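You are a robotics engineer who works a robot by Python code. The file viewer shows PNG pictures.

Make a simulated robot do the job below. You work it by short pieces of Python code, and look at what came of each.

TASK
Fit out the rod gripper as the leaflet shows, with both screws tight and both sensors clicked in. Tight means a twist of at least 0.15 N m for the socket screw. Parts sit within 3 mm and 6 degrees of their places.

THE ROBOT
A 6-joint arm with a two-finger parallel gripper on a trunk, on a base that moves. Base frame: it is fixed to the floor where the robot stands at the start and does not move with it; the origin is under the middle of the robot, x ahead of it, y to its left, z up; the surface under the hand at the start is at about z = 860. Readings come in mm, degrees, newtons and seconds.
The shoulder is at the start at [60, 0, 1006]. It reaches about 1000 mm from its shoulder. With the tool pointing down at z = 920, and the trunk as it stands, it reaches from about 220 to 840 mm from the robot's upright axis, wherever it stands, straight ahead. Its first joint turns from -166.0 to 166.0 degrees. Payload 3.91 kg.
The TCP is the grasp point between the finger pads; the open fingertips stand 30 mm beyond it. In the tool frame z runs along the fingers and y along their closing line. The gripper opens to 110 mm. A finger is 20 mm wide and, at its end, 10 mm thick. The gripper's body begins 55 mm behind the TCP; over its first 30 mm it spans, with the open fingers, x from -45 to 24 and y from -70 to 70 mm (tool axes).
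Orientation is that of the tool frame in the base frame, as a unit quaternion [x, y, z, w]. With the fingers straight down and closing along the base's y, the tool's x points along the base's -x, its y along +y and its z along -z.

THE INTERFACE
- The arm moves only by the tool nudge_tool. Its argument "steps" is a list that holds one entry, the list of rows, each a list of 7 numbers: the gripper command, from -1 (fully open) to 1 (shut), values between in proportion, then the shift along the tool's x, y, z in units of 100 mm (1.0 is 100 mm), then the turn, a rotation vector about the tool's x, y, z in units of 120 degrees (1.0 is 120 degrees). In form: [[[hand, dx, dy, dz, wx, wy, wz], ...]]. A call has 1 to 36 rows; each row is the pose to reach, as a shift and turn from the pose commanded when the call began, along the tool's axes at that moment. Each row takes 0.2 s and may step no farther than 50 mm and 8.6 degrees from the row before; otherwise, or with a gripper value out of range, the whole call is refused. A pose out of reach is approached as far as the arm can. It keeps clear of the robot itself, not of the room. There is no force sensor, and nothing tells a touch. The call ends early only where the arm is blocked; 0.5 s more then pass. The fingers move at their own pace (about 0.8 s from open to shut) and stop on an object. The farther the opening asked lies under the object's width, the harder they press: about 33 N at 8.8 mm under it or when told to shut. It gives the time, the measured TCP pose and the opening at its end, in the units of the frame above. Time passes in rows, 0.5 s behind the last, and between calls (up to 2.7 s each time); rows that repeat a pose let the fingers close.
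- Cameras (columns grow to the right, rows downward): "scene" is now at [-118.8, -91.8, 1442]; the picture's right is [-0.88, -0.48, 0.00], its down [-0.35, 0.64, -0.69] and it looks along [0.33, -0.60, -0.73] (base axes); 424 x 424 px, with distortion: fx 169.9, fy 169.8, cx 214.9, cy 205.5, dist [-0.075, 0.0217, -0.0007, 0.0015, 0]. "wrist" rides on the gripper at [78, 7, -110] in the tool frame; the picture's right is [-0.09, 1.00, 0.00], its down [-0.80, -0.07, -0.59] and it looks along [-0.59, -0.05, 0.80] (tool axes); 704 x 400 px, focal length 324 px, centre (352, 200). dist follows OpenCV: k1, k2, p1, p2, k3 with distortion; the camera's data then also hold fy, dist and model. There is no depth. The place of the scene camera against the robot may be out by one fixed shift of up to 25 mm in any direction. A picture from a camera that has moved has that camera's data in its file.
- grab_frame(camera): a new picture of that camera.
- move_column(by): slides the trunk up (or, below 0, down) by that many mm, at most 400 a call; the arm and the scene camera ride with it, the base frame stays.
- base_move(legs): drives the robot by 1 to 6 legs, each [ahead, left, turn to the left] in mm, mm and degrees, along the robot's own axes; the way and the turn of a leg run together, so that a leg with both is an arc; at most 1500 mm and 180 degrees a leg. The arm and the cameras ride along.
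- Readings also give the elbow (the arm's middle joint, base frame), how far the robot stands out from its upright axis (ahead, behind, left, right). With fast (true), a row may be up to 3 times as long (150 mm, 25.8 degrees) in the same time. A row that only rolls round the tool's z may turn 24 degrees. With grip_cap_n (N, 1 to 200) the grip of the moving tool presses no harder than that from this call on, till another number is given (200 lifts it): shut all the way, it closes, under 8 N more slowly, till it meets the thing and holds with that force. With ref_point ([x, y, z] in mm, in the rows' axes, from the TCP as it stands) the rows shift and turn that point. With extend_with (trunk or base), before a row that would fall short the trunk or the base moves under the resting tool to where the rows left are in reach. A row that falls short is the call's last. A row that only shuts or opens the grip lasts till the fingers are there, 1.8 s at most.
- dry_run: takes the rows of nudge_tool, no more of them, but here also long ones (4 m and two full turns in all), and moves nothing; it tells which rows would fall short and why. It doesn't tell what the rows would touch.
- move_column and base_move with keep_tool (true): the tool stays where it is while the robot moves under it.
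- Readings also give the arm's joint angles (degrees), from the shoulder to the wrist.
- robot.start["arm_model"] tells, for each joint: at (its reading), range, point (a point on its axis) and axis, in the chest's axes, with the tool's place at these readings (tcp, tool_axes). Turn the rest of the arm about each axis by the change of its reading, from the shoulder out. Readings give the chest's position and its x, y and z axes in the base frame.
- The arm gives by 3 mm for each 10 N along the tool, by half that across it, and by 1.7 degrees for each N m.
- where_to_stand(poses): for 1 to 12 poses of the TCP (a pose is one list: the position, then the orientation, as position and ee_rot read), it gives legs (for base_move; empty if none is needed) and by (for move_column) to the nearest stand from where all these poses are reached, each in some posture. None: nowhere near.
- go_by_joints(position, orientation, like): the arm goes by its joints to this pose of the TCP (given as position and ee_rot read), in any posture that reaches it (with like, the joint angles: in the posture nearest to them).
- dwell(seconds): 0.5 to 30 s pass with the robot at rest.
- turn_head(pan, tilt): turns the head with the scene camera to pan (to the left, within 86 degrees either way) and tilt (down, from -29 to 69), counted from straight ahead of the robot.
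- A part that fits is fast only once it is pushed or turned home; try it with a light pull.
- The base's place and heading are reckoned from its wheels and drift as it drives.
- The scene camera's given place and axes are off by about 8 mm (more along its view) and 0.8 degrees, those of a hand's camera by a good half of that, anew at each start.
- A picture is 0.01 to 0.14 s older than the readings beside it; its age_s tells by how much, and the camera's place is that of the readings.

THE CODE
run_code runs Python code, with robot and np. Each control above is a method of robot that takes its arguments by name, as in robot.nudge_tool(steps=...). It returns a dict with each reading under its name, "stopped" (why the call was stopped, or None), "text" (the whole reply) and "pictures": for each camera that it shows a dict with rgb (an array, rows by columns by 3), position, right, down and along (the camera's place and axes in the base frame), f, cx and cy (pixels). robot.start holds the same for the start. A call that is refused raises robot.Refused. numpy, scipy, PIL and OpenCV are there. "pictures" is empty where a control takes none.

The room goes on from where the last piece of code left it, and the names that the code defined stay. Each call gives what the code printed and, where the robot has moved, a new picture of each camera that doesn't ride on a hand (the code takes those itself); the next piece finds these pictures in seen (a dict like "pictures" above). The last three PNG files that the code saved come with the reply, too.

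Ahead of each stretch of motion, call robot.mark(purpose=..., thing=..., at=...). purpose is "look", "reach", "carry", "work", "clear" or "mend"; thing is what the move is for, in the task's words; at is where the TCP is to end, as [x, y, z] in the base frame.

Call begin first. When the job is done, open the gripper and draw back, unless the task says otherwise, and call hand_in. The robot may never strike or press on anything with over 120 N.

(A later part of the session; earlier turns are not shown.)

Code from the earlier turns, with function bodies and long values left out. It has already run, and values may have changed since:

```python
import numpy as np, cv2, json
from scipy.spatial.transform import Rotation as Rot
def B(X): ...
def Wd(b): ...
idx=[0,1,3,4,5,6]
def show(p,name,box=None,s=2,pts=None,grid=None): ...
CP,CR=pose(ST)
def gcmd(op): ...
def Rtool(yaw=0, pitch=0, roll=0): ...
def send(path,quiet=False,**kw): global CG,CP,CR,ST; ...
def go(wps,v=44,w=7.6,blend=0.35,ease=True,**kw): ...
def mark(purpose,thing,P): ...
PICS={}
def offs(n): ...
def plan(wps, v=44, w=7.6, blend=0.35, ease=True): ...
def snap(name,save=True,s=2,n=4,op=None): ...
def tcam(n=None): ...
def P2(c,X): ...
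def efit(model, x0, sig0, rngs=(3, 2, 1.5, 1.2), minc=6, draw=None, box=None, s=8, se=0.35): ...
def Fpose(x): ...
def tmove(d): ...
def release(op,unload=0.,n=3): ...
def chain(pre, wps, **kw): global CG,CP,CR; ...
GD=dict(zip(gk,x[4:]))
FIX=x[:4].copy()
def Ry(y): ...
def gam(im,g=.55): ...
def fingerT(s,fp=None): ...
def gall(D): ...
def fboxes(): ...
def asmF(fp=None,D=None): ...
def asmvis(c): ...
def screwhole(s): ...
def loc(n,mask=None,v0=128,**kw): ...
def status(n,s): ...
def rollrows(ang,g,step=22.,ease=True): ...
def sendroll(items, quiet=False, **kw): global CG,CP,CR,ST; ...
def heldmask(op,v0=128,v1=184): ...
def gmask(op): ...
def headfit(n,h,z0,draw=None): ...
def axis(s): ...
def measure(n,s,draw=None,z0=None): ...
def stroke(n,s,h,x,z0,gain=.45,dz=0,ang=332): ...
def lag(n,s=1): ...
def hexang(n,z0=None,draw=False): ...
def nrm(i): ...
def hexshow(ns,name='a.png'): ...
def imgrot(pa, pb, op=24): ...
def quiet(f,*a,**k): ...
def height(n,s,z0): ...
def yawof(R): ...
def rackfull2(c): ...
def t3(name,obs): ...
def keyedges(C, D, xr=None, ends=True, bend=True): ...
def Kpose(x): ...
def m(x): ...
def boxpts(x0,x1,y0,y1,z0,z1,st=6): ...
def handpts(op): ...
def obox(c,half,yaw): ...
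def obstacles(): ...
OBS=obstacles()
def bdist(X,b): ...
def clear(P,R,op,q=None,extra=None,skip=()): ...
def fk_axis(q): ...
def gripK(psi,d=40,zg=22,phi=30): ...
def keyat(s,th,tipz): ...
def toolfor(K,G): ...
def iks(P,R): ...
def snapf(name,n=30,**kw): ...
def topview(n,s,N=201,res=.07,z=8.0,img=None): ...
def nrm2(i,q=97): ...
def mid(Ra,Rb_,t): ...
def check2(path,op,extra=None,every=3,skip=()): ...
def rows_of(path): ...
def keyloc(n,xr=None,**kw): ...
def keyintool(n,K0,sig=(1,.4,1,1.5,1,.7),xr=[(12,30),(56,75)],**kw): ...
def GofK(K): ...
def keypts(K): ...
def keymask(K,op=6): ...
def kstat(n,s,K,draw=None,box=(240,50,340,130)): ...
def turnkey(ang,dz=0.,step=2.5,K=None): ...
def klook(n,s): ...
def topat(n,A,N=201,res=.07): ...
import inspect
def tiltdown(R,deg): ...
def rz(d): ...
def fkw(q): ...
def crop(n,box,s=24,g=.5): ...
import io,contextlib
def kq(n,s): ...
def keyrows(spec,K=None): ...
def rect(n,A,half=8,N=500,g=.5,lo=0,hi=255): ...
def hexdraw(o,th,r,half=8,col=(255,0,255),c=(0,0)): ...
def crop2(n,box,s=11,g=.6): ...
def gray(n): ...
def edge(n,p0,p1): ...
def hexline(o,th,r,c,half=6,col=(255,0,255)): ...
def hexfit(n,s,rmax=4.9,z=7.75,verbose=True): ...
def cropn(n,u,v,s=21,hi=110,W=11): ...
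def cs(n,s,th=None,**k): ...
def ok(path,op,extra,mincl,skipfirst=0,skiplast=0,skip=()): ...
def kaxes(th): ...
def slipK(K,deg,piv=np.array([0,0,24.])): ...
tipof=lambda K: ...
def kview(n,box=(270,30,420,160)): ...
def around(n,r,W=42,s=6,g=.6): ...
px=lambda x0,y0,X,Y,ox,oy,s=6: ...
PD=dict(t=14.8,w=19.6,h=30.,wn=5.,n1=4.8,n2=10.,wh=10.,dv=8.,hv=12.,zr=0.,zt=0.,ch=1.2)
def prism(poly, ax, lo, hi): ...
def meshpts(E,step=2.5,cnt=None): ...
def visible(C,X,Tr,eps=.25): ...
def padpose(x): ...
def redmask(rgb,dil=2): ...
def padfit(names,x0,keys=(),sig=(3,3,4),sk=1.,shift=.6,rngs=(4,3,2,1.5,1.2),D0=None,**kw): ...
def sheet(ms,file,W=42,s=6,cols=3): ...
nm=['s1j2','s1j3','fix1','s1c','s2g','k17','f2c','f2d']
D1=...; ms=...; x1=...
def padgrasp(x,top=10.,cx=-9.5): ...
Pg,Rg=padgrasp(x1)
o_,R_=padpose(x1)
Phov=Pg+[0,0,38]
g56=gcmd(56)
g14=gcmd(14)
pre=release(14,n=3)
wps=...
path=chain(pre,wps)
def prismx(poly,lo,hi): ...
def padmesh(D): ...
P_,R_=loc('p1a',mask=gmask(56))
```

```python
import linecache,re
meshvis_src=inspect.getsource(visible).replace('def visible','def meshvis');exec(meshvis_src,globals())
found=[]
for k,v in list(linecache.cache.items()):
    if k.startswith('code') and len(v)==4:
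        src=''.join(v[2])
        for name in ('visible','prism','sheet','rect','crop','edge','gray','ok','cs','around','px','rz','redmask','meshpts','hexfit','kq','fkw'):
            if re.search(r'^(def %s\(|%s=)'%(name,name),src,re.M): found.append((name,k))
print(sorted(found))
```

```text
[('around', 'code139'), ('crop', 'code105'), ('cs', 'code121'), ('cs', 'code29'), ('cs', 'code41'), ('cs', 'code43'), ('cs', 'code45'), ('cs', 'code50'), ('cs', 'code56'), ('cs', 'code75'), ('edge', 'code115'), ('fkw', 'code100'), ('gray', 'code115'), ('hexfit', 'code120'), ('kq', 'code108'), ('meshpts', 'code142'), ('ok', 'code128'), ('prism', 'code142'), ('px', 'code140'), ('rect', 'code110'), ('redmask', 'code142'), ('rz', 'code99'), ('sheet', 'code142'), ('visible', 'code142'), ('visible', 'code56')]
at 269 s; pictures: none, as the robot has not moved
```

```python
import ast
def restore(name,cell):
    src=''.join(linecache.cache[cell][2]);nd=[n for n in ast.parse(src).body if isinstance(n,ast.FunctionDef) and n.name==name][-1];return ast.get_source_segment(src,nd)
exec(restore('padfit','code142').replace('visible(','meshvis('),globals())
exec(restore('visible','code56'),globals())
P_,R_=loc('p1a',mask=gmask(56),draw='b.png',box=(0,80,300,340),s=4);print('off',B(offs('p1a')[0]),B(np.degrees(offs('p1a')[1])))
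nm=['p1a','s1j2','s1j3','s1c','s2g','k17','f2c','f2d']
with contextlib.redirect_stdout(io.StringIO()):
    x1,D1,ms=padfit(nm,x1,keys=['t','w','h','wn','n1','n2','wh','dv','hv','ch'],sk=.7,rngs=(2,1.5,1.2))
print(x1,{k:round(float(v),2) for k,v in D1.items()});sheet([ms[i] for i in (0,1,2,7)],'a.png',W=47,s=8,cols=2)
```

```text
fit [ 0.9  -0.69  0.17  0.14  0.02 -0.  ] sd [0.21 0.11 0.17 0.07 0.07 0.08] n 43 med 0.14
off [1.36 0.46 0.34] [ 0.22  0.08 -0.03]
[ 510.37 -456.23   99.05] {'t': 14.75, 'w': 19.74, 'h': 29.27, 'wn': 5.31, 'n1': 5.8, 'n2': 10.85, 'wh': 10.17, 'dv': 7.46, 'hv': 15.17, 'zr': 0.45, 'zt': -0.03, 'ch': 1.97}
at 269 s; pictures: b.png, a.png
```

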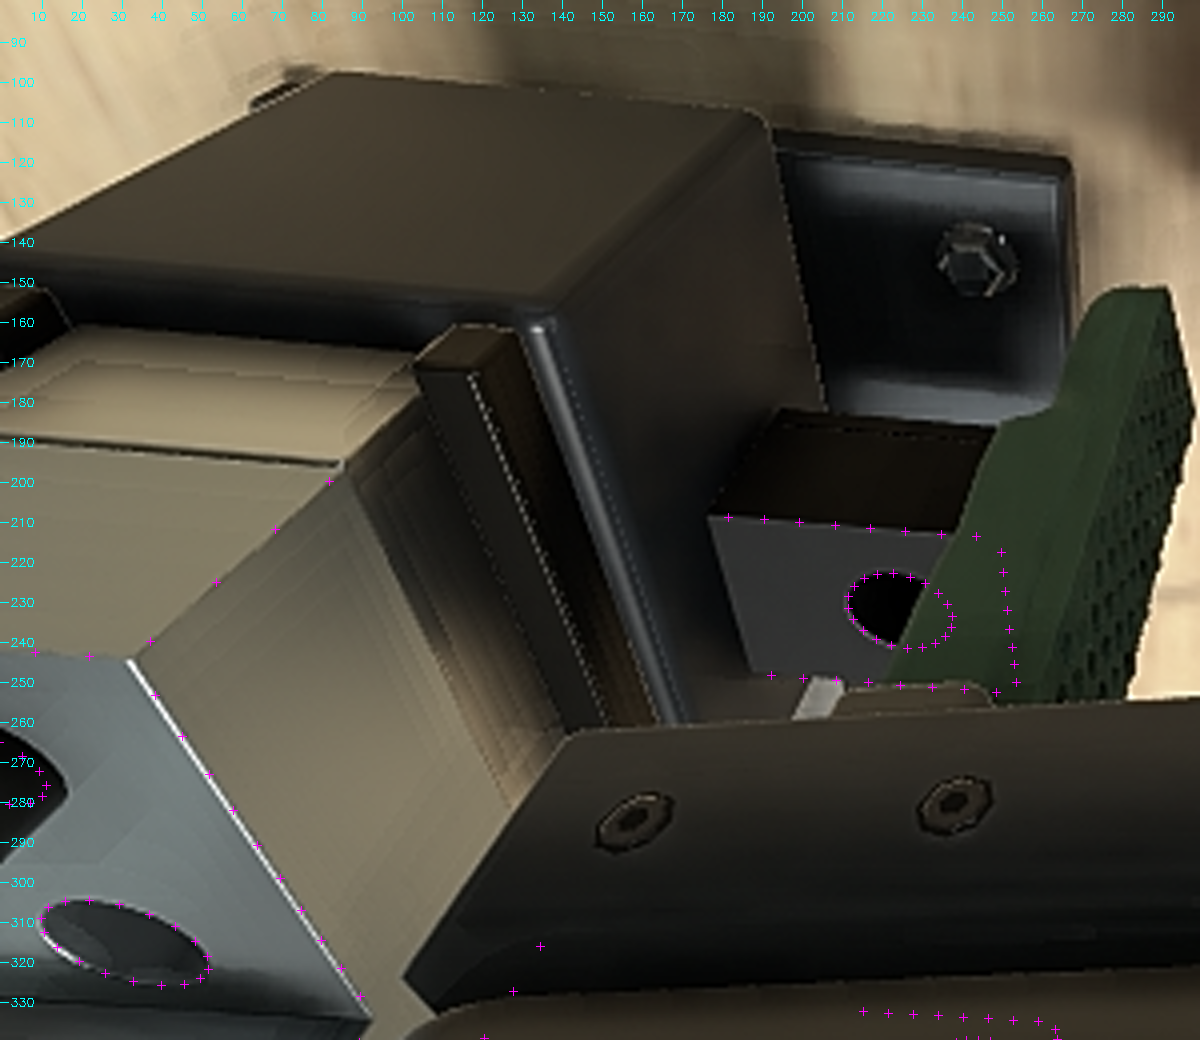

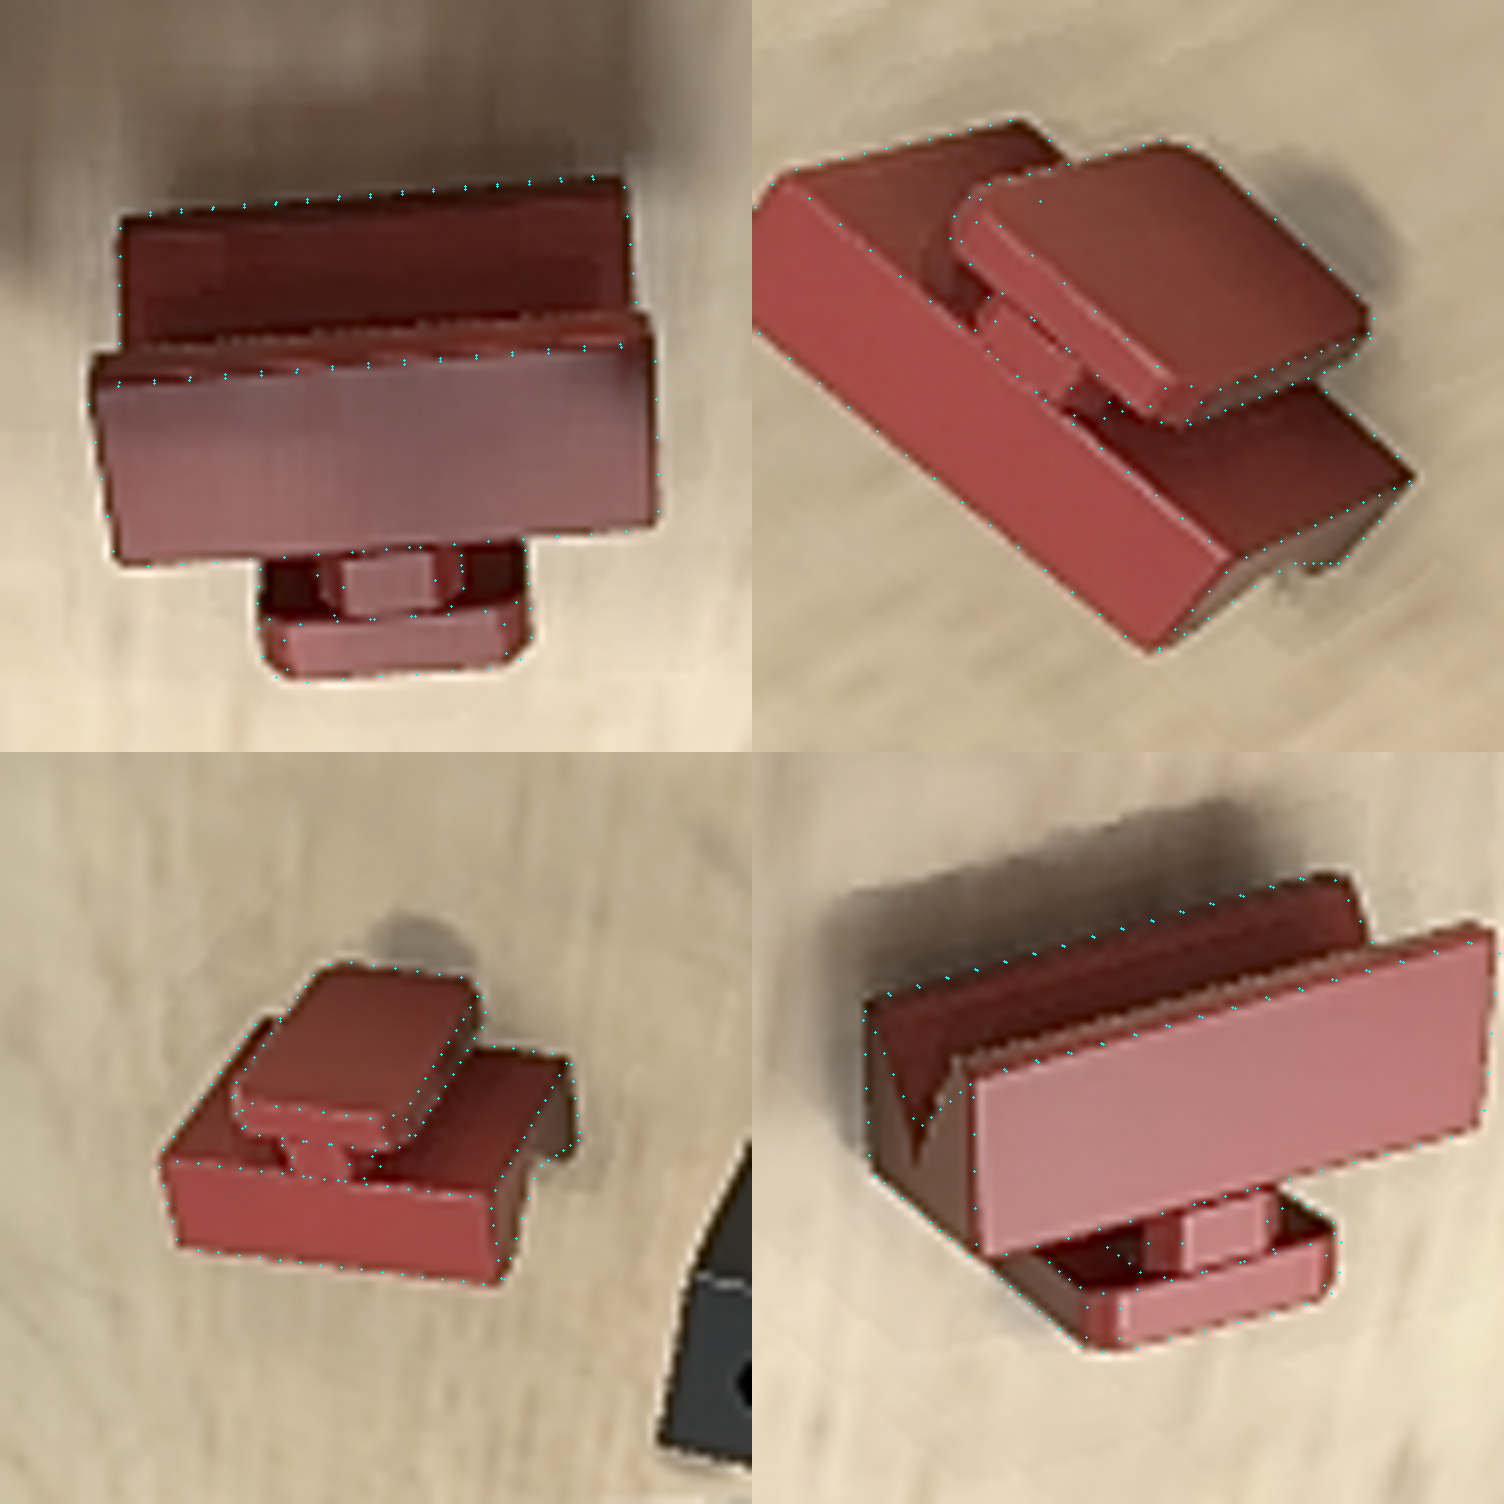

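```python
D1['hv']=10.4
with contextlib.redirect_stdout(io.StringIO()):
    x1,D1,ms=padfit(nm,x1,keys=['t','w','h','wn','n1','n2','wh','dv','hv','ch'],sk=.5,rngs=(1.5,1.2,1.2),D0=D1)
PD.update(D1);print(x1,{k:round(float(v),2) for k,v in PD.items()})
Pg,Rg=padgrasp(x1);o,ro=offs('p1a');Pc=Pg-o-[0,0,.5]
path=plan([(Pc+[0,0,12],Rg,g56,18),(Pc,Rg,g56,9)])+[(Pc,Rg,1.0)]
send(path)
snapf('p1b',n=10);show(PICS['p1b'],'a.png',box=(260,100,440,260),s=7)
```

```text
[ 510.37 -456.26   98.91] {'t': 14.88, 'w': 19.67, 'h': 29.29, 'wn': 5.34, 'n1': 5.76, 'n2': 10.82, 'wh': 10.16, 'dv': 9.46, 'hv': 9.67, 'zr': 0.45, 'zt': -0.03, 'ch': 2.03}
t 271.1 at [ 510.59 -464.63  899.6 ] err [0.11 1.47 0.85] rot err [ 0.21 -0.08  0.1 ] open 39.1 q [-15.0, 23.4, 0.0, 119.1, 0.1, 37.4, -83.6] stopped None
at 271 s; pictures: scene, a.png
```

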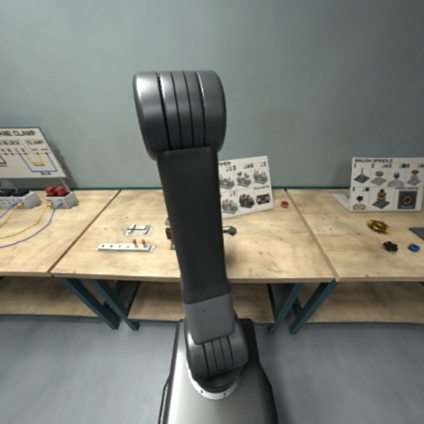

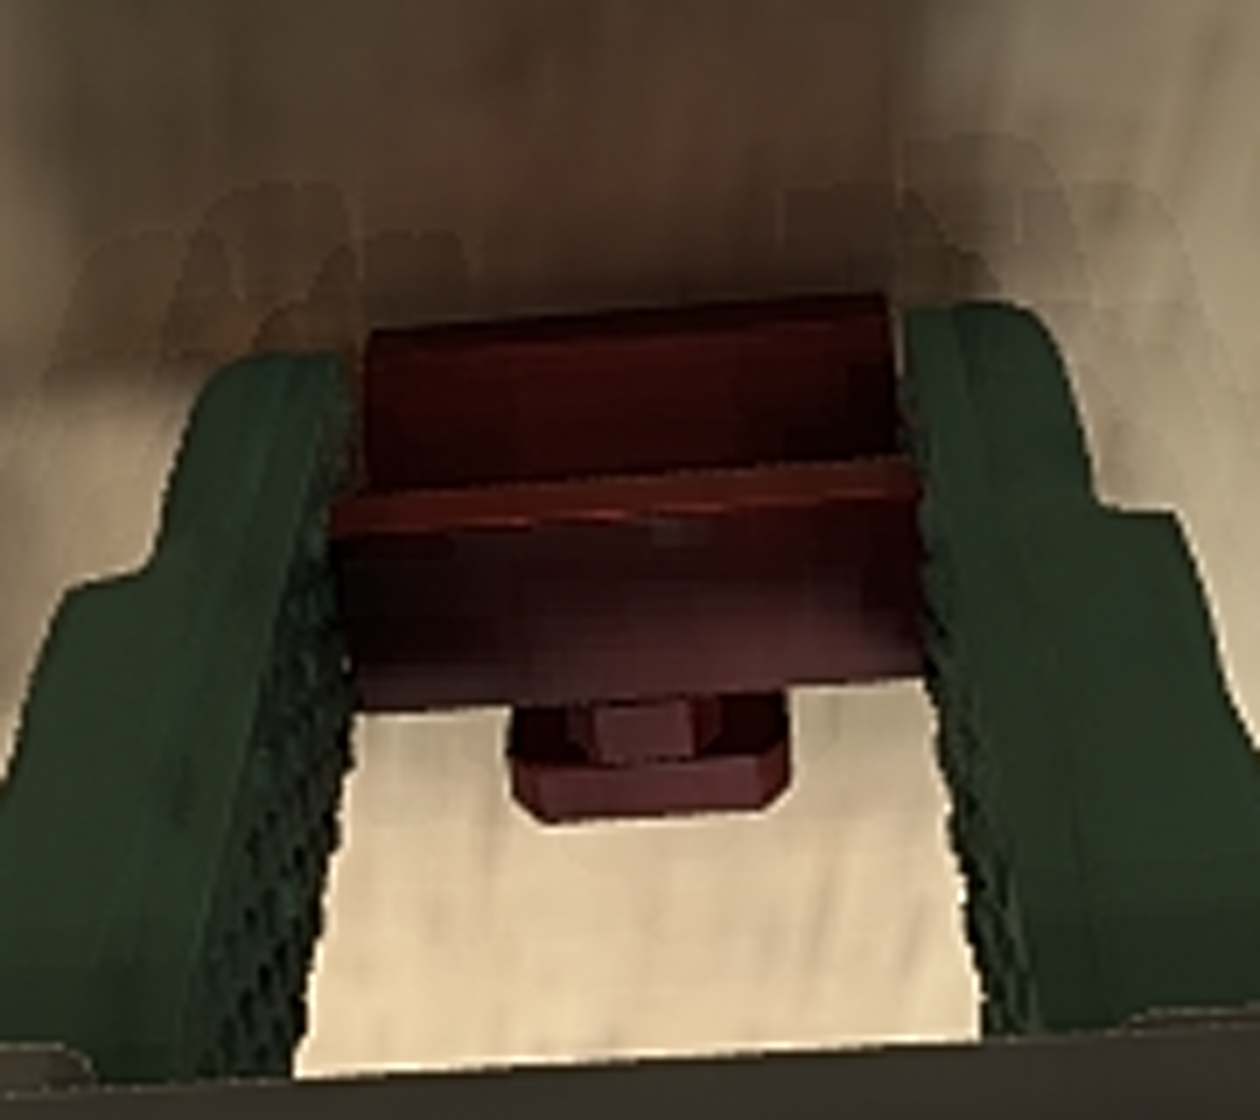

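```python
Rpad0=np.diag([-1.,1,-1])
def padintool(n,K0,sig=(1,.5,.4,.3,1,.4),draw=None):
    c=tcam(n);c['mask']=redmask(c['rgb'],2);c['mask'][243:]=0;c['rgb']=gam(c['rgb'],.55)
    E,Tr=padmesh(PD);(X,T),_=meshpts(E,2.);v=meshvis(K0[1].T@(c['position']-K0[0]),X,Tr);X,T=X[v],T[v];G0=np.array([-7,0,19.])
    def pose_(x):
        R=Rot.from_rotvec(np.radians(x[3:])).as_matrix()@K0[1];return K0[0]+K0[1]@G0+x[:3]-R@G0,R
    def m(x):
        o,R=pose_(x);return [(c,X@R.T+o,T@R.T)]
    x=efit(m,np.zeros(6),sig,rngs=(3,2,1.5,1.2),minc=4,draw=draw,box=(295,130,405,230),s=10);K=pose_(x)
    print('pad in tool',K[0].round(2),np.degrees(Rot.from_matrix(K[1]@Rpad0.T).as_rotvec()).round(2));return K
P_,R_=loc('p1b',mask=gmask(39));print('off',B(offs('p1b')[0]),B(np.degrees(offs('p1b')[1])))
o_,Rp=padpose(x1);Ke=(R_.T@(o_-P_),R_.T@Rp);print('expected',Ke[0],np.degrees(Rot.from_matrix(Ke[1]@Rpad0.T).as_rotvec()))
Kp=padintool('p1b',(np.array([Ke[0][0],0,Ke[0][2]]),Rpad0),draw='a.png')
def padhome(s,dz=0.):
    o,R=fingerT(s);oF,RF_=Fpose(FIX);return oF+RF_@(o+R@[GD['xi']-0.95,0,GD['hu']-PD['h']+dz]),RF_@R
def padpts(K): return meshpts(padmesh(PD)[0],4)[0][0]@K[1].T+K[0]
Ph,Rh=toolfor(padhome(1,PD['h']+8),GofK(Kp));print(B(Ph))
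wps=[(CP+Wd([-2,0,45]),CR,1.0,25),(CP+Wd([5,15,130]),mid(CR,Rh,.3),1.0),(Ph+Wd([-55,-45,22]),mid(CR,Rh,.7),1.0),(Ph+[0,0,12],Rh,1.0),(Ph,Rh,1.0,10)]
path=plan(wps);check2(path,39,padpts(Kp),every=1,skip=('red1',))
Pi,Ri=toolfor(padhome(1,0),GofK(Kp));print(clear(Pi,Ri,39,iks(Pi,Ri)[0]),clear(Pi,Ri,52,iks(Pi,Ri)[0]))
```

```text
numpy/_core/fromnumeric.py:3860: RuntimeWarning: Mean of empty slice.
  return _methods._mean(a, axis=axis, dtype=dtype,
numpy/_core/_methods.py:144: RuntimeWarning: invalid value encountered in scalar divide
  ret = ret.dtype.type(ret / rcount)
fit [0. 0. 0. 0. 0. 0.] sd [1.2 1.2 1.2 0.1 0.1 0.1] n 0 med nan
off [-0.29  1.11  1.06] [0.14 0.11 0.04]
expected [-8.49 -1.6  39.54] [0.09 0.15 0.04]
fit [-0.4  -0.02 -0.27  0.16  0.34 -0.05] sd [0.1  0.03 0.16 0.18 0.12 0.15] n 165 med 0.2
pad in tool [-8.77 -0.07 39.3 ] [ 0.16  0.34 -0.05]
[ 628.31 -353.33 1063.68]
0 [ 510. -466.  906.] [-15.  22. 119.   0.  39. -84.] 0.0 dq 1 held (6.7, 'table')
1 [ 509. -466.  927.] [-15.  19. 118.   0.  43. -84.] 0.0 dq 4 fing (19.8, 'fix6')
2 [ 509. -464.  955.] [-15.  15. 116.   0.  49. -83.] 0.0 dq 6 fing (25.0, 'fix6')
3 [ 513. -457.  995.] [-16.  11. 112.   0.  57. -81.] 0.0 dq 8 held (40.1, 'fix6')
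4 [ 521. -447. 1032.] [-17.   9. 107.   0.  64. -78.] 0.0 dq 7 fing (53.8, 'fix1')
5 [ 544. -425. 1057.] [-20.  10. 101.   0.  69. -74.] 0.0 dq 6 fing (35.5, 'fix1')
6 [ 569. -402. 1080.] [-22.  12.  94.   0.  73. -70.] 0.0 dq 7 held (31.9, 'fix2')
7 [ 599. -377. 1081.] [-23.  17.  89.   0.  74. -66.] 0.0 dq 5 held (29.5, 'fix12')
8 [ 626. -355. 1075.] [-24.  21.  85.   0.  74. -64.] 0.0 dq 4 held (19.0, 'fix10')
9 [ 628. -353. 1067.] [-24.  22.  85.   0.  73. -63.] 0.0 dq 1 held (11.0, 'fix10')
10 [ 628. -353. 1064.] [-24.  22.  85.   0.  73. -63.] 0.0 dq 0 held (8.1, 'fix10')
{'fing': (1.6, 'fix10'), 'body': (65.0, 'fix10'), 'back': (95.0, 'fix10'), 'cam': (107.5, 'fix1'), 'wrist': (149.8, 'fix4'), 'arm': (160.2, 'fix11')} {'fing': (8.1, 'fix10'), 'body': (65.0, 'fix10'), 'back': (95.0, 'fix10'), 'cam': (107.5, 'fix1'), 'wrist': (149.8, 'fix4'), 'arm': (160.2, 'fix11')}
at 271 s; pictures: a.png
```

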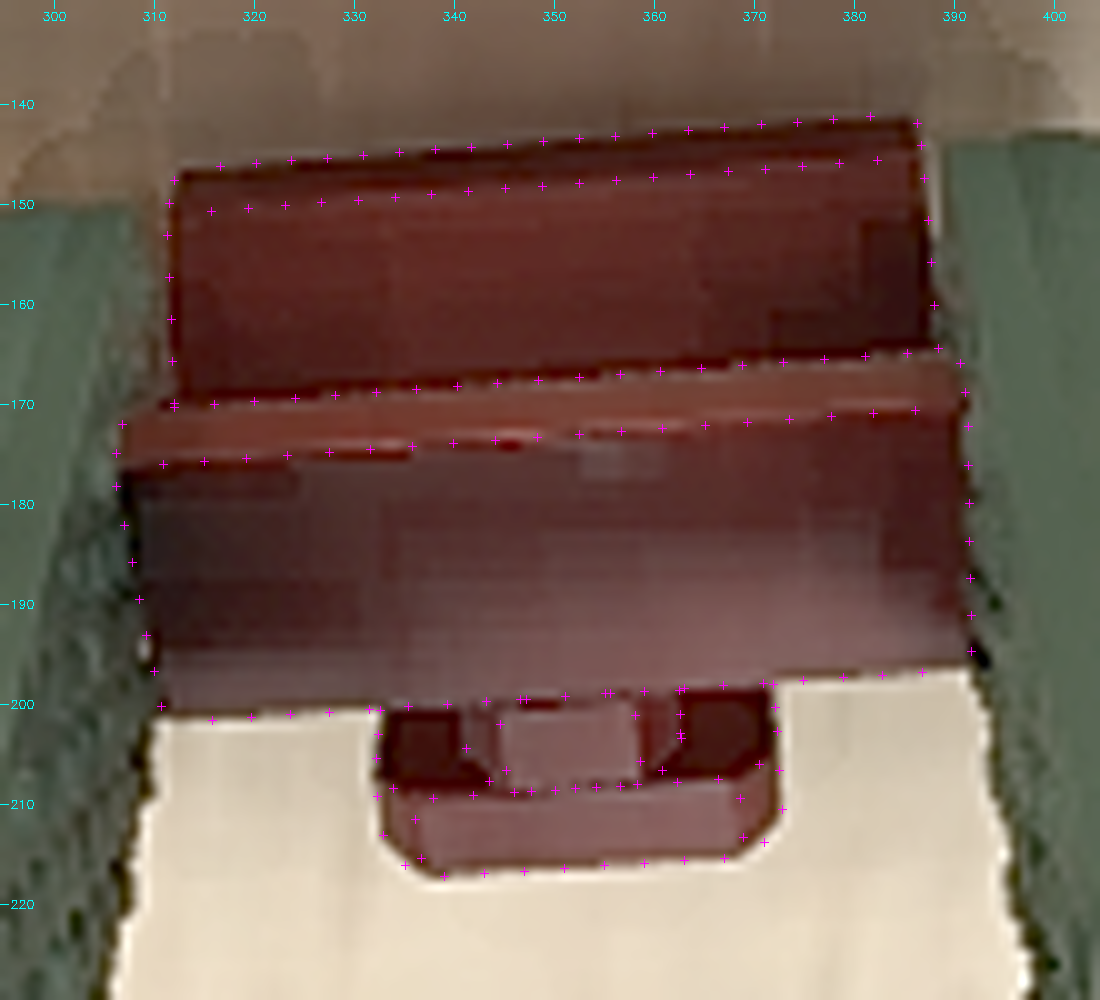

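```python
del OBS['red1']
mark('carry','first red V-pad into the left finger',Pi)
send(path)
def padmask(K,op=39):
    mk=gmask(op);uv=P2(tcam(),padpts(K));m=np.zeros_like(mk);cv2.fillConvexPoly(m,cv2.convexHull(uv.round().astype(np.int32)),1)
    mk[cv2.dilate(m,np.ones((5,5),np.uint8))>0]=0;return mk
def pstat(n,s,K,draw=True):
    mk=padmask(K)*(1-redmask(PICS[n]['rgb'],2))
    P,R=loc(n,mask=mk,draw='b.png' if draw else None,box=(200,0,500,260),s=4);o,ro=offs(n)
    K2=padintool(n,K,sig=(.5,.3,.4,.3,.7,.3))
    oh,Rh_=padhome(s);op_=P+R@K2[0];Rp=R@K2[1];rib=np.array([8.3,0,0])
    e=Rh_.T@(op_+Rp@rib-(oh+Rh_@rib));r=np.degrees(Rot.from_matrix(Rh_.T@Rp).as_rotvec())
    print('rib bottom - home (out, across, up)',e.round(2),'rot',r.round(2),'off',B(o),B(np.degrees(ro)))
    return Rh_@e,Rh_@r,K2
snapf('p1c',n=12);e,r,K2=pstat('p1c',1,Kp)
```

```text
t 274.0 at [ 628.69 -351.2  1065.4 ] err [0.38 2.13 1.72] rot err [ 0.16  0.1  -0.12] open 39.1 q [-24.7, 21.9, 0.0, 84.9, 0.5, 73.2, -63.3] stopped None
fit [ 0.35 -2.7  -0.05  0.01 -0.   -0.04] sd [0.11 0.08 0.32 0.06 0.07 0.05] n 96 med 0.16
fit [ 0.11 -0.02 -0.16 -0.19 -0.11  0.07] sd [0.11 0.04 0.17 0.19 0.13 0.15] n 156 med 0.26
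pad in tool [-8.7  -0.04 39.13] [-0.03  0.23  0.02]
rib bottom - home (out, across, up) [ 0.44 -1.66 39.95] rot [ 0.54 -0.22 -0.11] off [1.92 0.38 2.43] [ 0.12  0.35 -0.04]
at 274 s; pictures: scene, b.png
```

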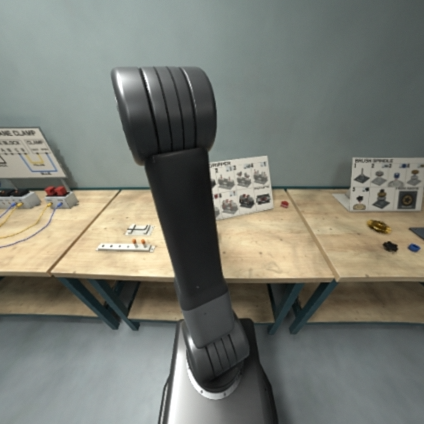

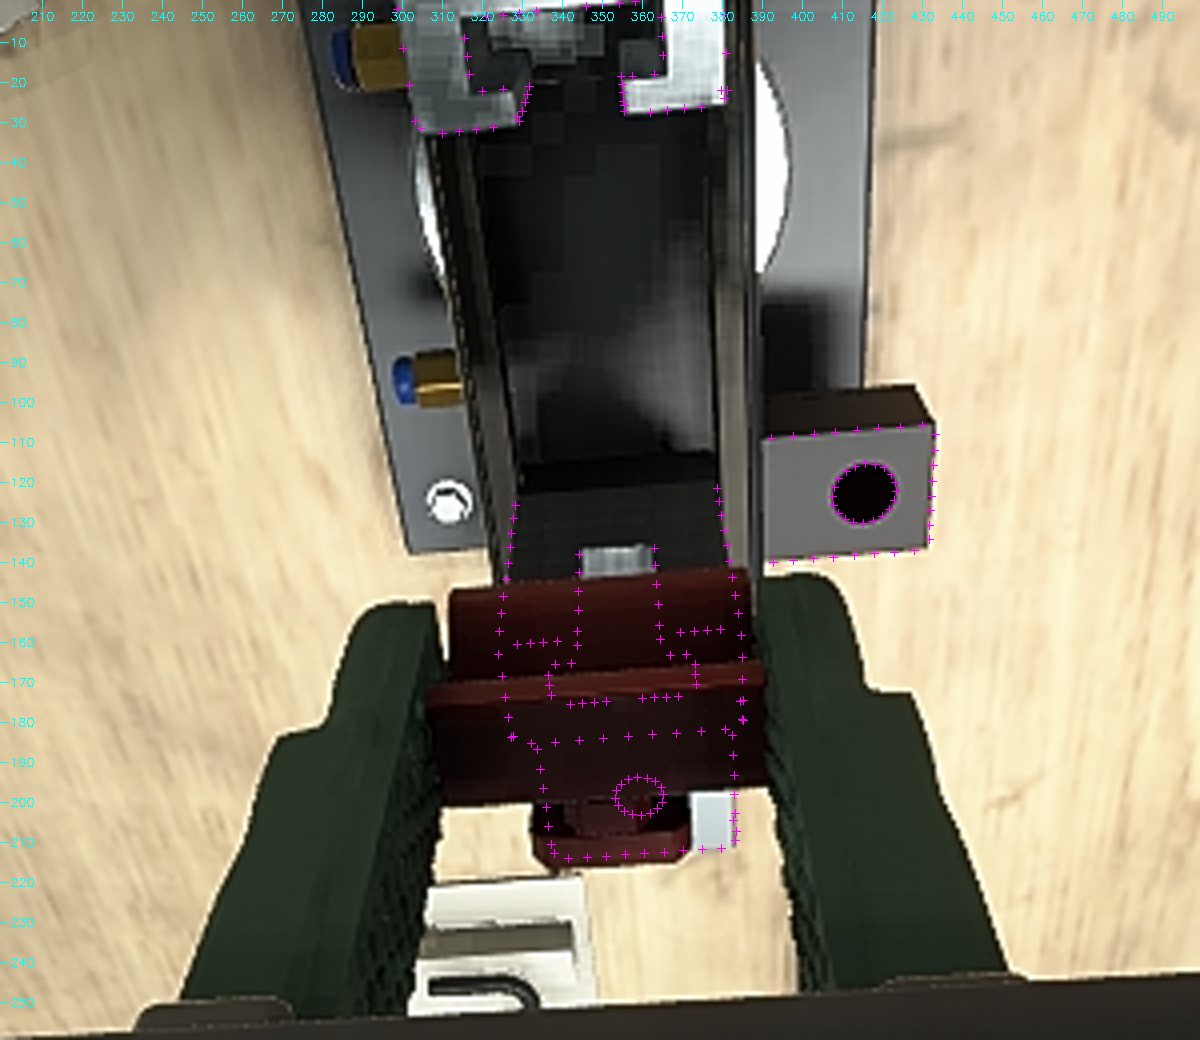

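```python
def padmove(e,r,dz,K,v=5):
    rib=CP+CR@(K[0]+K[1]@[8.3,0,0]);Q=Rot.from_rotvec(-np.radians(r)).as_matrix()
    return rib+Q@(CP-rib)+[-e[0],-e[1],dz],Q@CR
Kp=K2;P1,R1=padmove(e,r,-8.3,Kp)
go([(P1+[0,0,3],R1,1.0,4),(P1,R1,1.0,3)],ease=False)
snapf('p1d',n=12);e,r,K2=pstat('p1d',1,Kp)
```

```text
t 274.9 at [ 626.17 -352.52 1056.8 ] err [-0.13  1.04  1.35] rot err [ 0.3   0.18 -0.23] open 39.1 q [-24.9, 21.8, 0.0, 86.6, 0.3, 71.3, -63.0] stopped None
fit [-0.08 -1.92 -0.81  0.06  0.04 -0.06] sd [0.09 0.07 0.22 0.06 0.06 0.05] n 102 med 0.24
fit [ 0.31  0.   -0.44 -0.07  0.27  0.05] sd [0.11 0.04 0.18 0.2  0.12 0.15] n 152 med 0.28
pad in tool [-8.29 -0.02 38.72] [-0.1   0.5   0.07]
rib bottom - home (out, across, up) [-0.67  1.71 31.41] rot [ 0.15 -0.02 -0.16] off [ 0.24 -0.03  1.74] [ 0.41  0.42 -0.15]
at 275 s; pictures: scene, b.png
```

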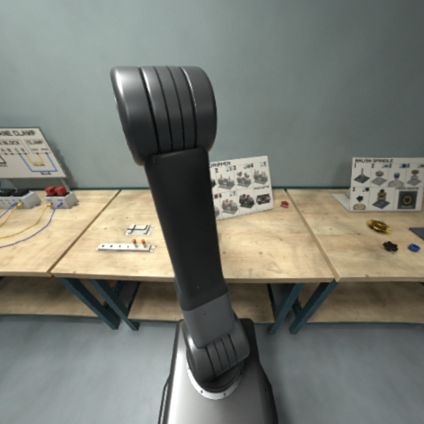

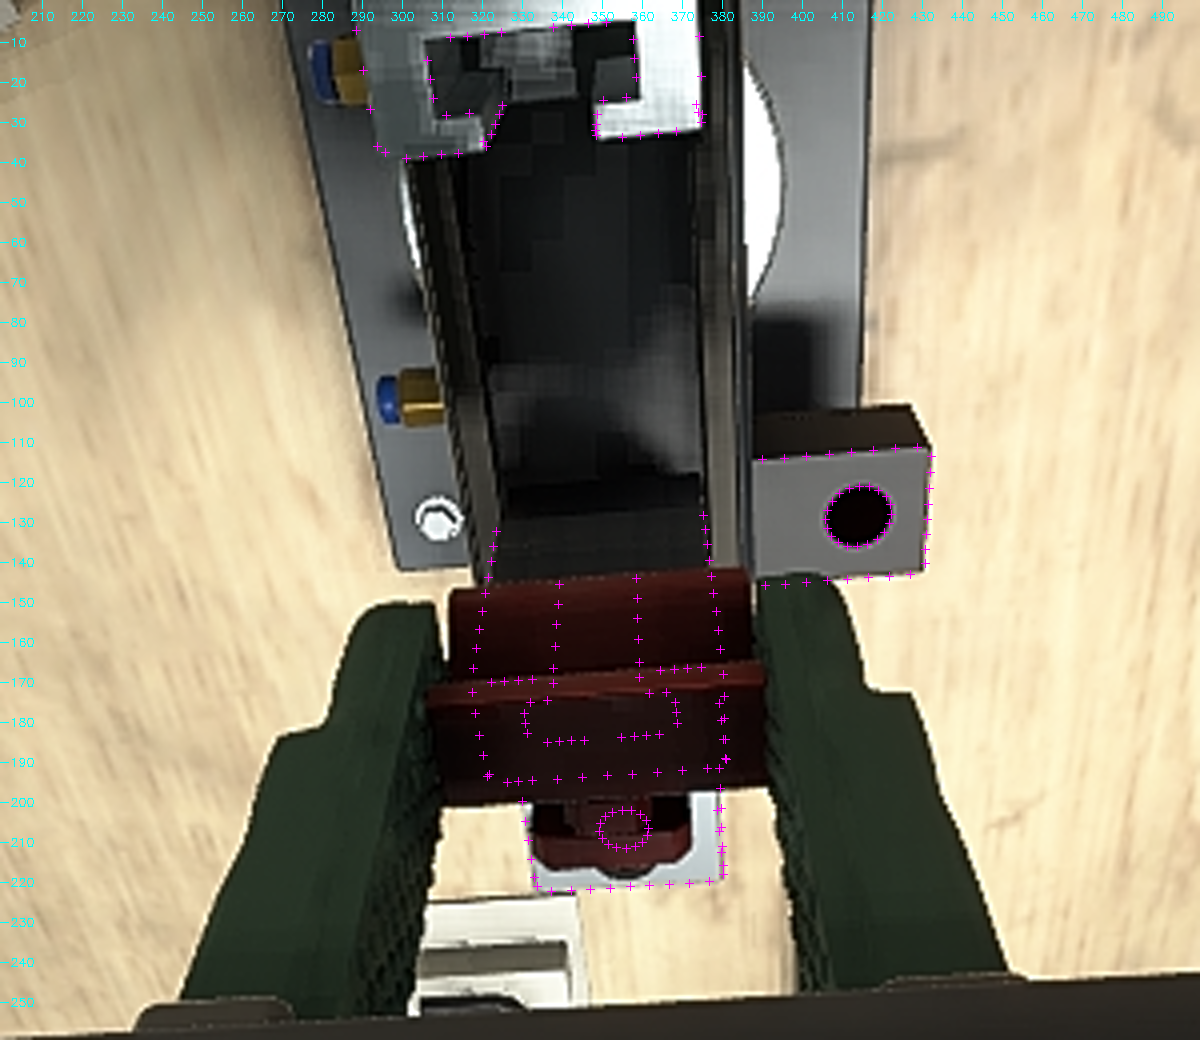

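```python
Kp=padintool('p1b',(np.array([-8.5,0,39.4]),Rpad0))
def pstat(n,s,K,draw=True):
    mk=padmask(K)*(1-redmask(PICS[n]['rgb'],2))
    P,R=loc(n,mask=mk,draw='b.png' if draw else None,box=(200,0,500,260),s=4);o,ro=offs(n)
    K2=padintool(n,K,sig=(.5,.3,.15,.3,.4,.3))
    oh,Rh_=padhome(s);rib=np.array([8.3,0,0])
    for k in (K2,K):
        op_=P+R@k[0];Rp=R@k[1];e=Rh_.T@(op_+Rp@rib-(oh+Rh_@rib));r=np.degrees(Rot.from_matrix(Rh_.T@Rp).as_rotvec())
        print('rib bottom - home (out, across, up)',e.round(2),'rot',r.round(2))
    print('off',B(o),B(np.degrees(ro)))
    return Rh_@e,Rh_@r,K2
e,r,K2=pstat('p1d',1,Kp,draw=False)
P1=CP+[-e[0]*.8,-e[1]*.8,0]
send([(P1+[0,0,-0.3],CR,1.0),(P1+[0,0,-2],CR,1.0),(P1+[0,0,-4],CR,1.0),(P1+[0,0,-6],CR,1.0)])
snapf('p1e',n=12);e,r,K2=pstat('p1e',1,Kp)
```

```text
fit [-0.37 -0.02 -0.17  0.16  0.34 -0.05] sd [0.1  0.03 0.16 0.18 0.12 0.15] n 165 med 0.2
pad in tool [-8.75 -0.07 39.27] [ 0.16  0.34 -0.05]
fit [-0.08 -1.92 -0.81  0.06  0.04 -0.06] sd [0.09 0.07 0.22 0.06 0.06 0.05] n 102 med 0.24
fit [ 0.17 -0.01 -0.19 -0.16  0.21  0.17] sd [0.08 0.04 0.12 0.2  0.12 0.15] n 153 med 0.27
pad in tool [-8.52 -0.05 39.11] [-0.    0.55  0.12]
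rib bottom - home (out, across, up) [-0.44  1.67 31.01] rot [ 0.06  0.03 -0.21]
rib bottom - home (out, across, up) [-0.21  1.68 30.88] rot [-0.1  -0.18 -0.04]
off [ 0.24 -0.03  1.74] [ 0.41  0.42 -0.15]
t 276.0 at [ 626.18 -353.52 1055.2 ] err [-1.47 -0.09  5.75] rot err [ 0.25 -0.18 -0.23] open 39.1 q [-24.8, 22.0, 0.0, 86.6, 0.2, 70.8, -63.1] stopped None
fit [ 0.73 -1.88 -1.18  0.17  0.05 -0.03] sd [0.09 0.06 0.24 0.06 0.06 0.05] n 106 med 0.22
fit [ 0.14  0.01 -0.18 -0.24  0.08  0.12] sd [0.08 0.04 0.12 0.19 0.12 0.15] n 158 med 0.27
pad in tool [-8.59  0.01 39.11] [-0.09  0.42  0.06]
rib bottom - home (out, across, up) [-0.86  0.21 29.71] rot [-0.15 -0.22 -0.09]
rib bottom - home (out, across, up) [-0.69  0.15 29.56] rot [-0.39 -0.31  0.02]
off [ 0.22 -0.77  6.39] [ 0.53  0.13 -0.09]
at 276 s; pictures: scene, b.png
```

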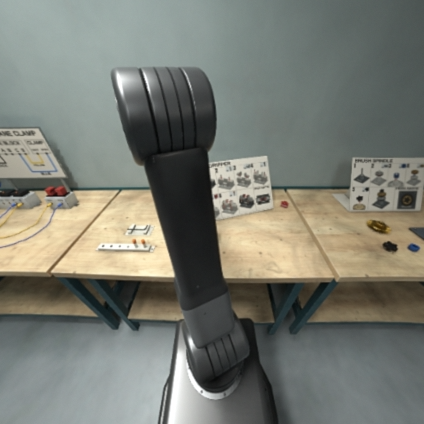

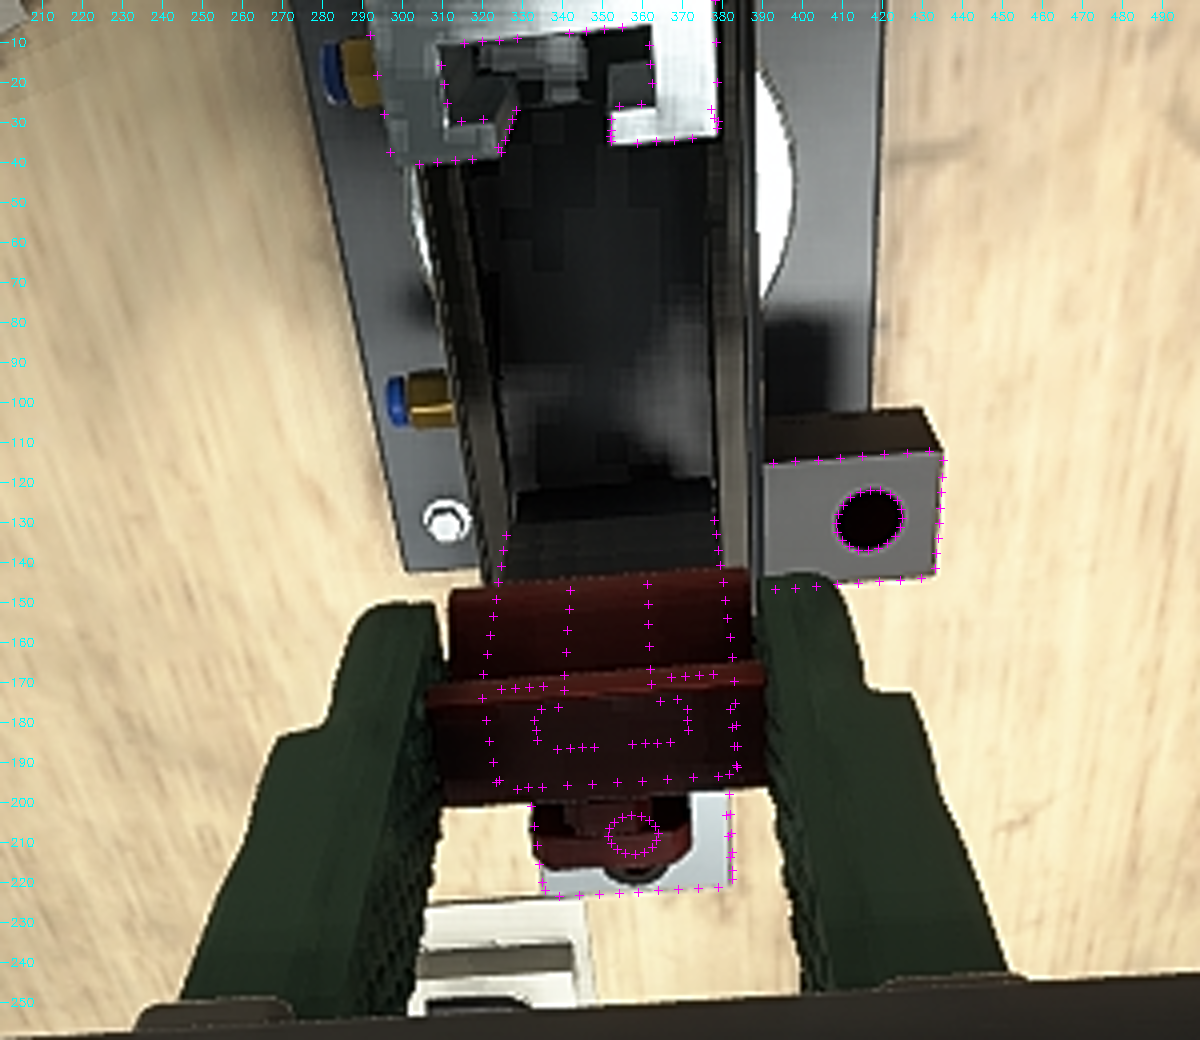

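```python
mark('mend','first red V-pad resting on the slot lips',Pi)
P0_=CP.copy();d=Wd([0.1,0.75,0])
send([(P0_+[0,0,3.5],CR,1.0),(P0_+d*.6+[0,0,5.6],CR,1.0),(P0_+d+[0,0,5.4],CR,1.0),(P0_+d+[0,0,4],CR,1.0),(P0_+d+[0,0,2.5],CR,1.0)])
snapf('p1f',n=12);e,r,K2=pstat('p1f',1,Kp)
```

```text
t 277.3 at [ 627.97 -351.25 1051.8 ] err [ 0.22  1.43 -0.15] rot err [-0.11  0.13 -0.08] open 39.1 q [-25.0, 22.3, 0.0, 86.8, -0.1, 70.6, -62.8] stopped None
fit [ 0.31 -1.5  -0.32  0.16  0.04 -0.01] sd [0.08 0.06 0.23 0.06 0.06 0.05] n 107 med 0.26
fit [ 0.14 -0.06 -0.18 -0.23  0.07  0.04] sd [0.08 0.04 0.12 0.2  0.12 0.16] n 152 med 0.27
pad in tool [-8.59 -0.06 39.11] [-0.07  0.41 -0.01]
rib bottom - home (out, across, up) [ 0.17 -0.19 25.58] rot [0.06 0.16 0.02]
rib bottom - home (out, across, up) [ 0.33 -0.2  25.42] rot [-0.17  0.1   0.06]
off [ 0.67 -0.24 -0.13] [ 0.13  0.36 -0.05]
at 277 s; pictures: scene, b.png
```

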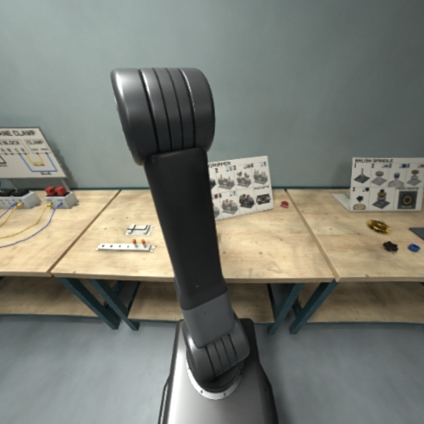

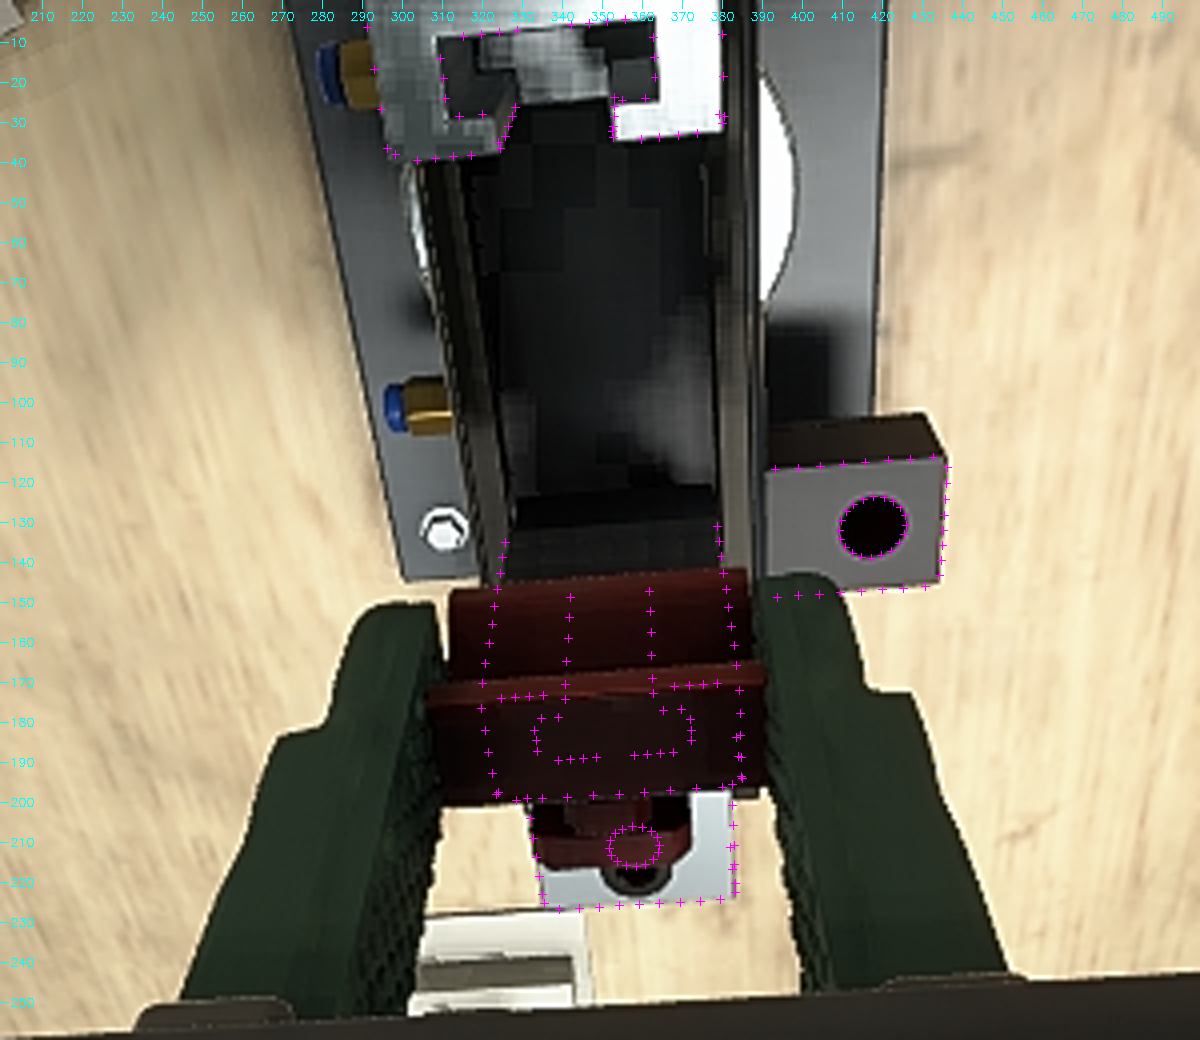

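```python
mark('carry','first red V-pad down the slot of the left finger',CP+[0,0,-26])
go([(CP+[0,0,-22],CR,1.0,7),(CP+[0,0,-31],CR,1.0,3)],ease=False)
snapf('p1g',n=12);e,r,K2=pstat('p1g',1,Kp)
```

```text
t 279.1 at [ 625.77 -351.18 1026.5 ] err [-1.98  1.5   5.55] rot err [0.14 0.13 0.02] open 39.1 q [-25.0, 24.1, 0.0, 89.1, 0.0, 66.4, -62.9] stopped None
fit [-0.17 -2.24 -0.36  0.17  0.02 -0.  ] sd [0.05 0.04 0.13 0.04 0.05 0.04] n 117 med 0.22
fit [ 0.11 -0.03 -0.18 -0.11  0.01 -0.03] sd [0.08 0.04 0.12 0.19 0.12 0.16] n 140 med 0.28
pad in tool [-8.65 -0.06 39.09] [ 0.05  0.35 -0.08]
rib bottom - home (out, across, up) [ 0.14  0.55 -0.21] rot [-0.12  0.01  0.16]
rib bottom - home (out, across, up) [ 0.25  0.53 -0.39] rot [-0.23 -0.    0.13]
off [-0.08 -0.36  5.03] [0.23 0.3  0.02]
at 279 s; pictures: scene, b.png
```

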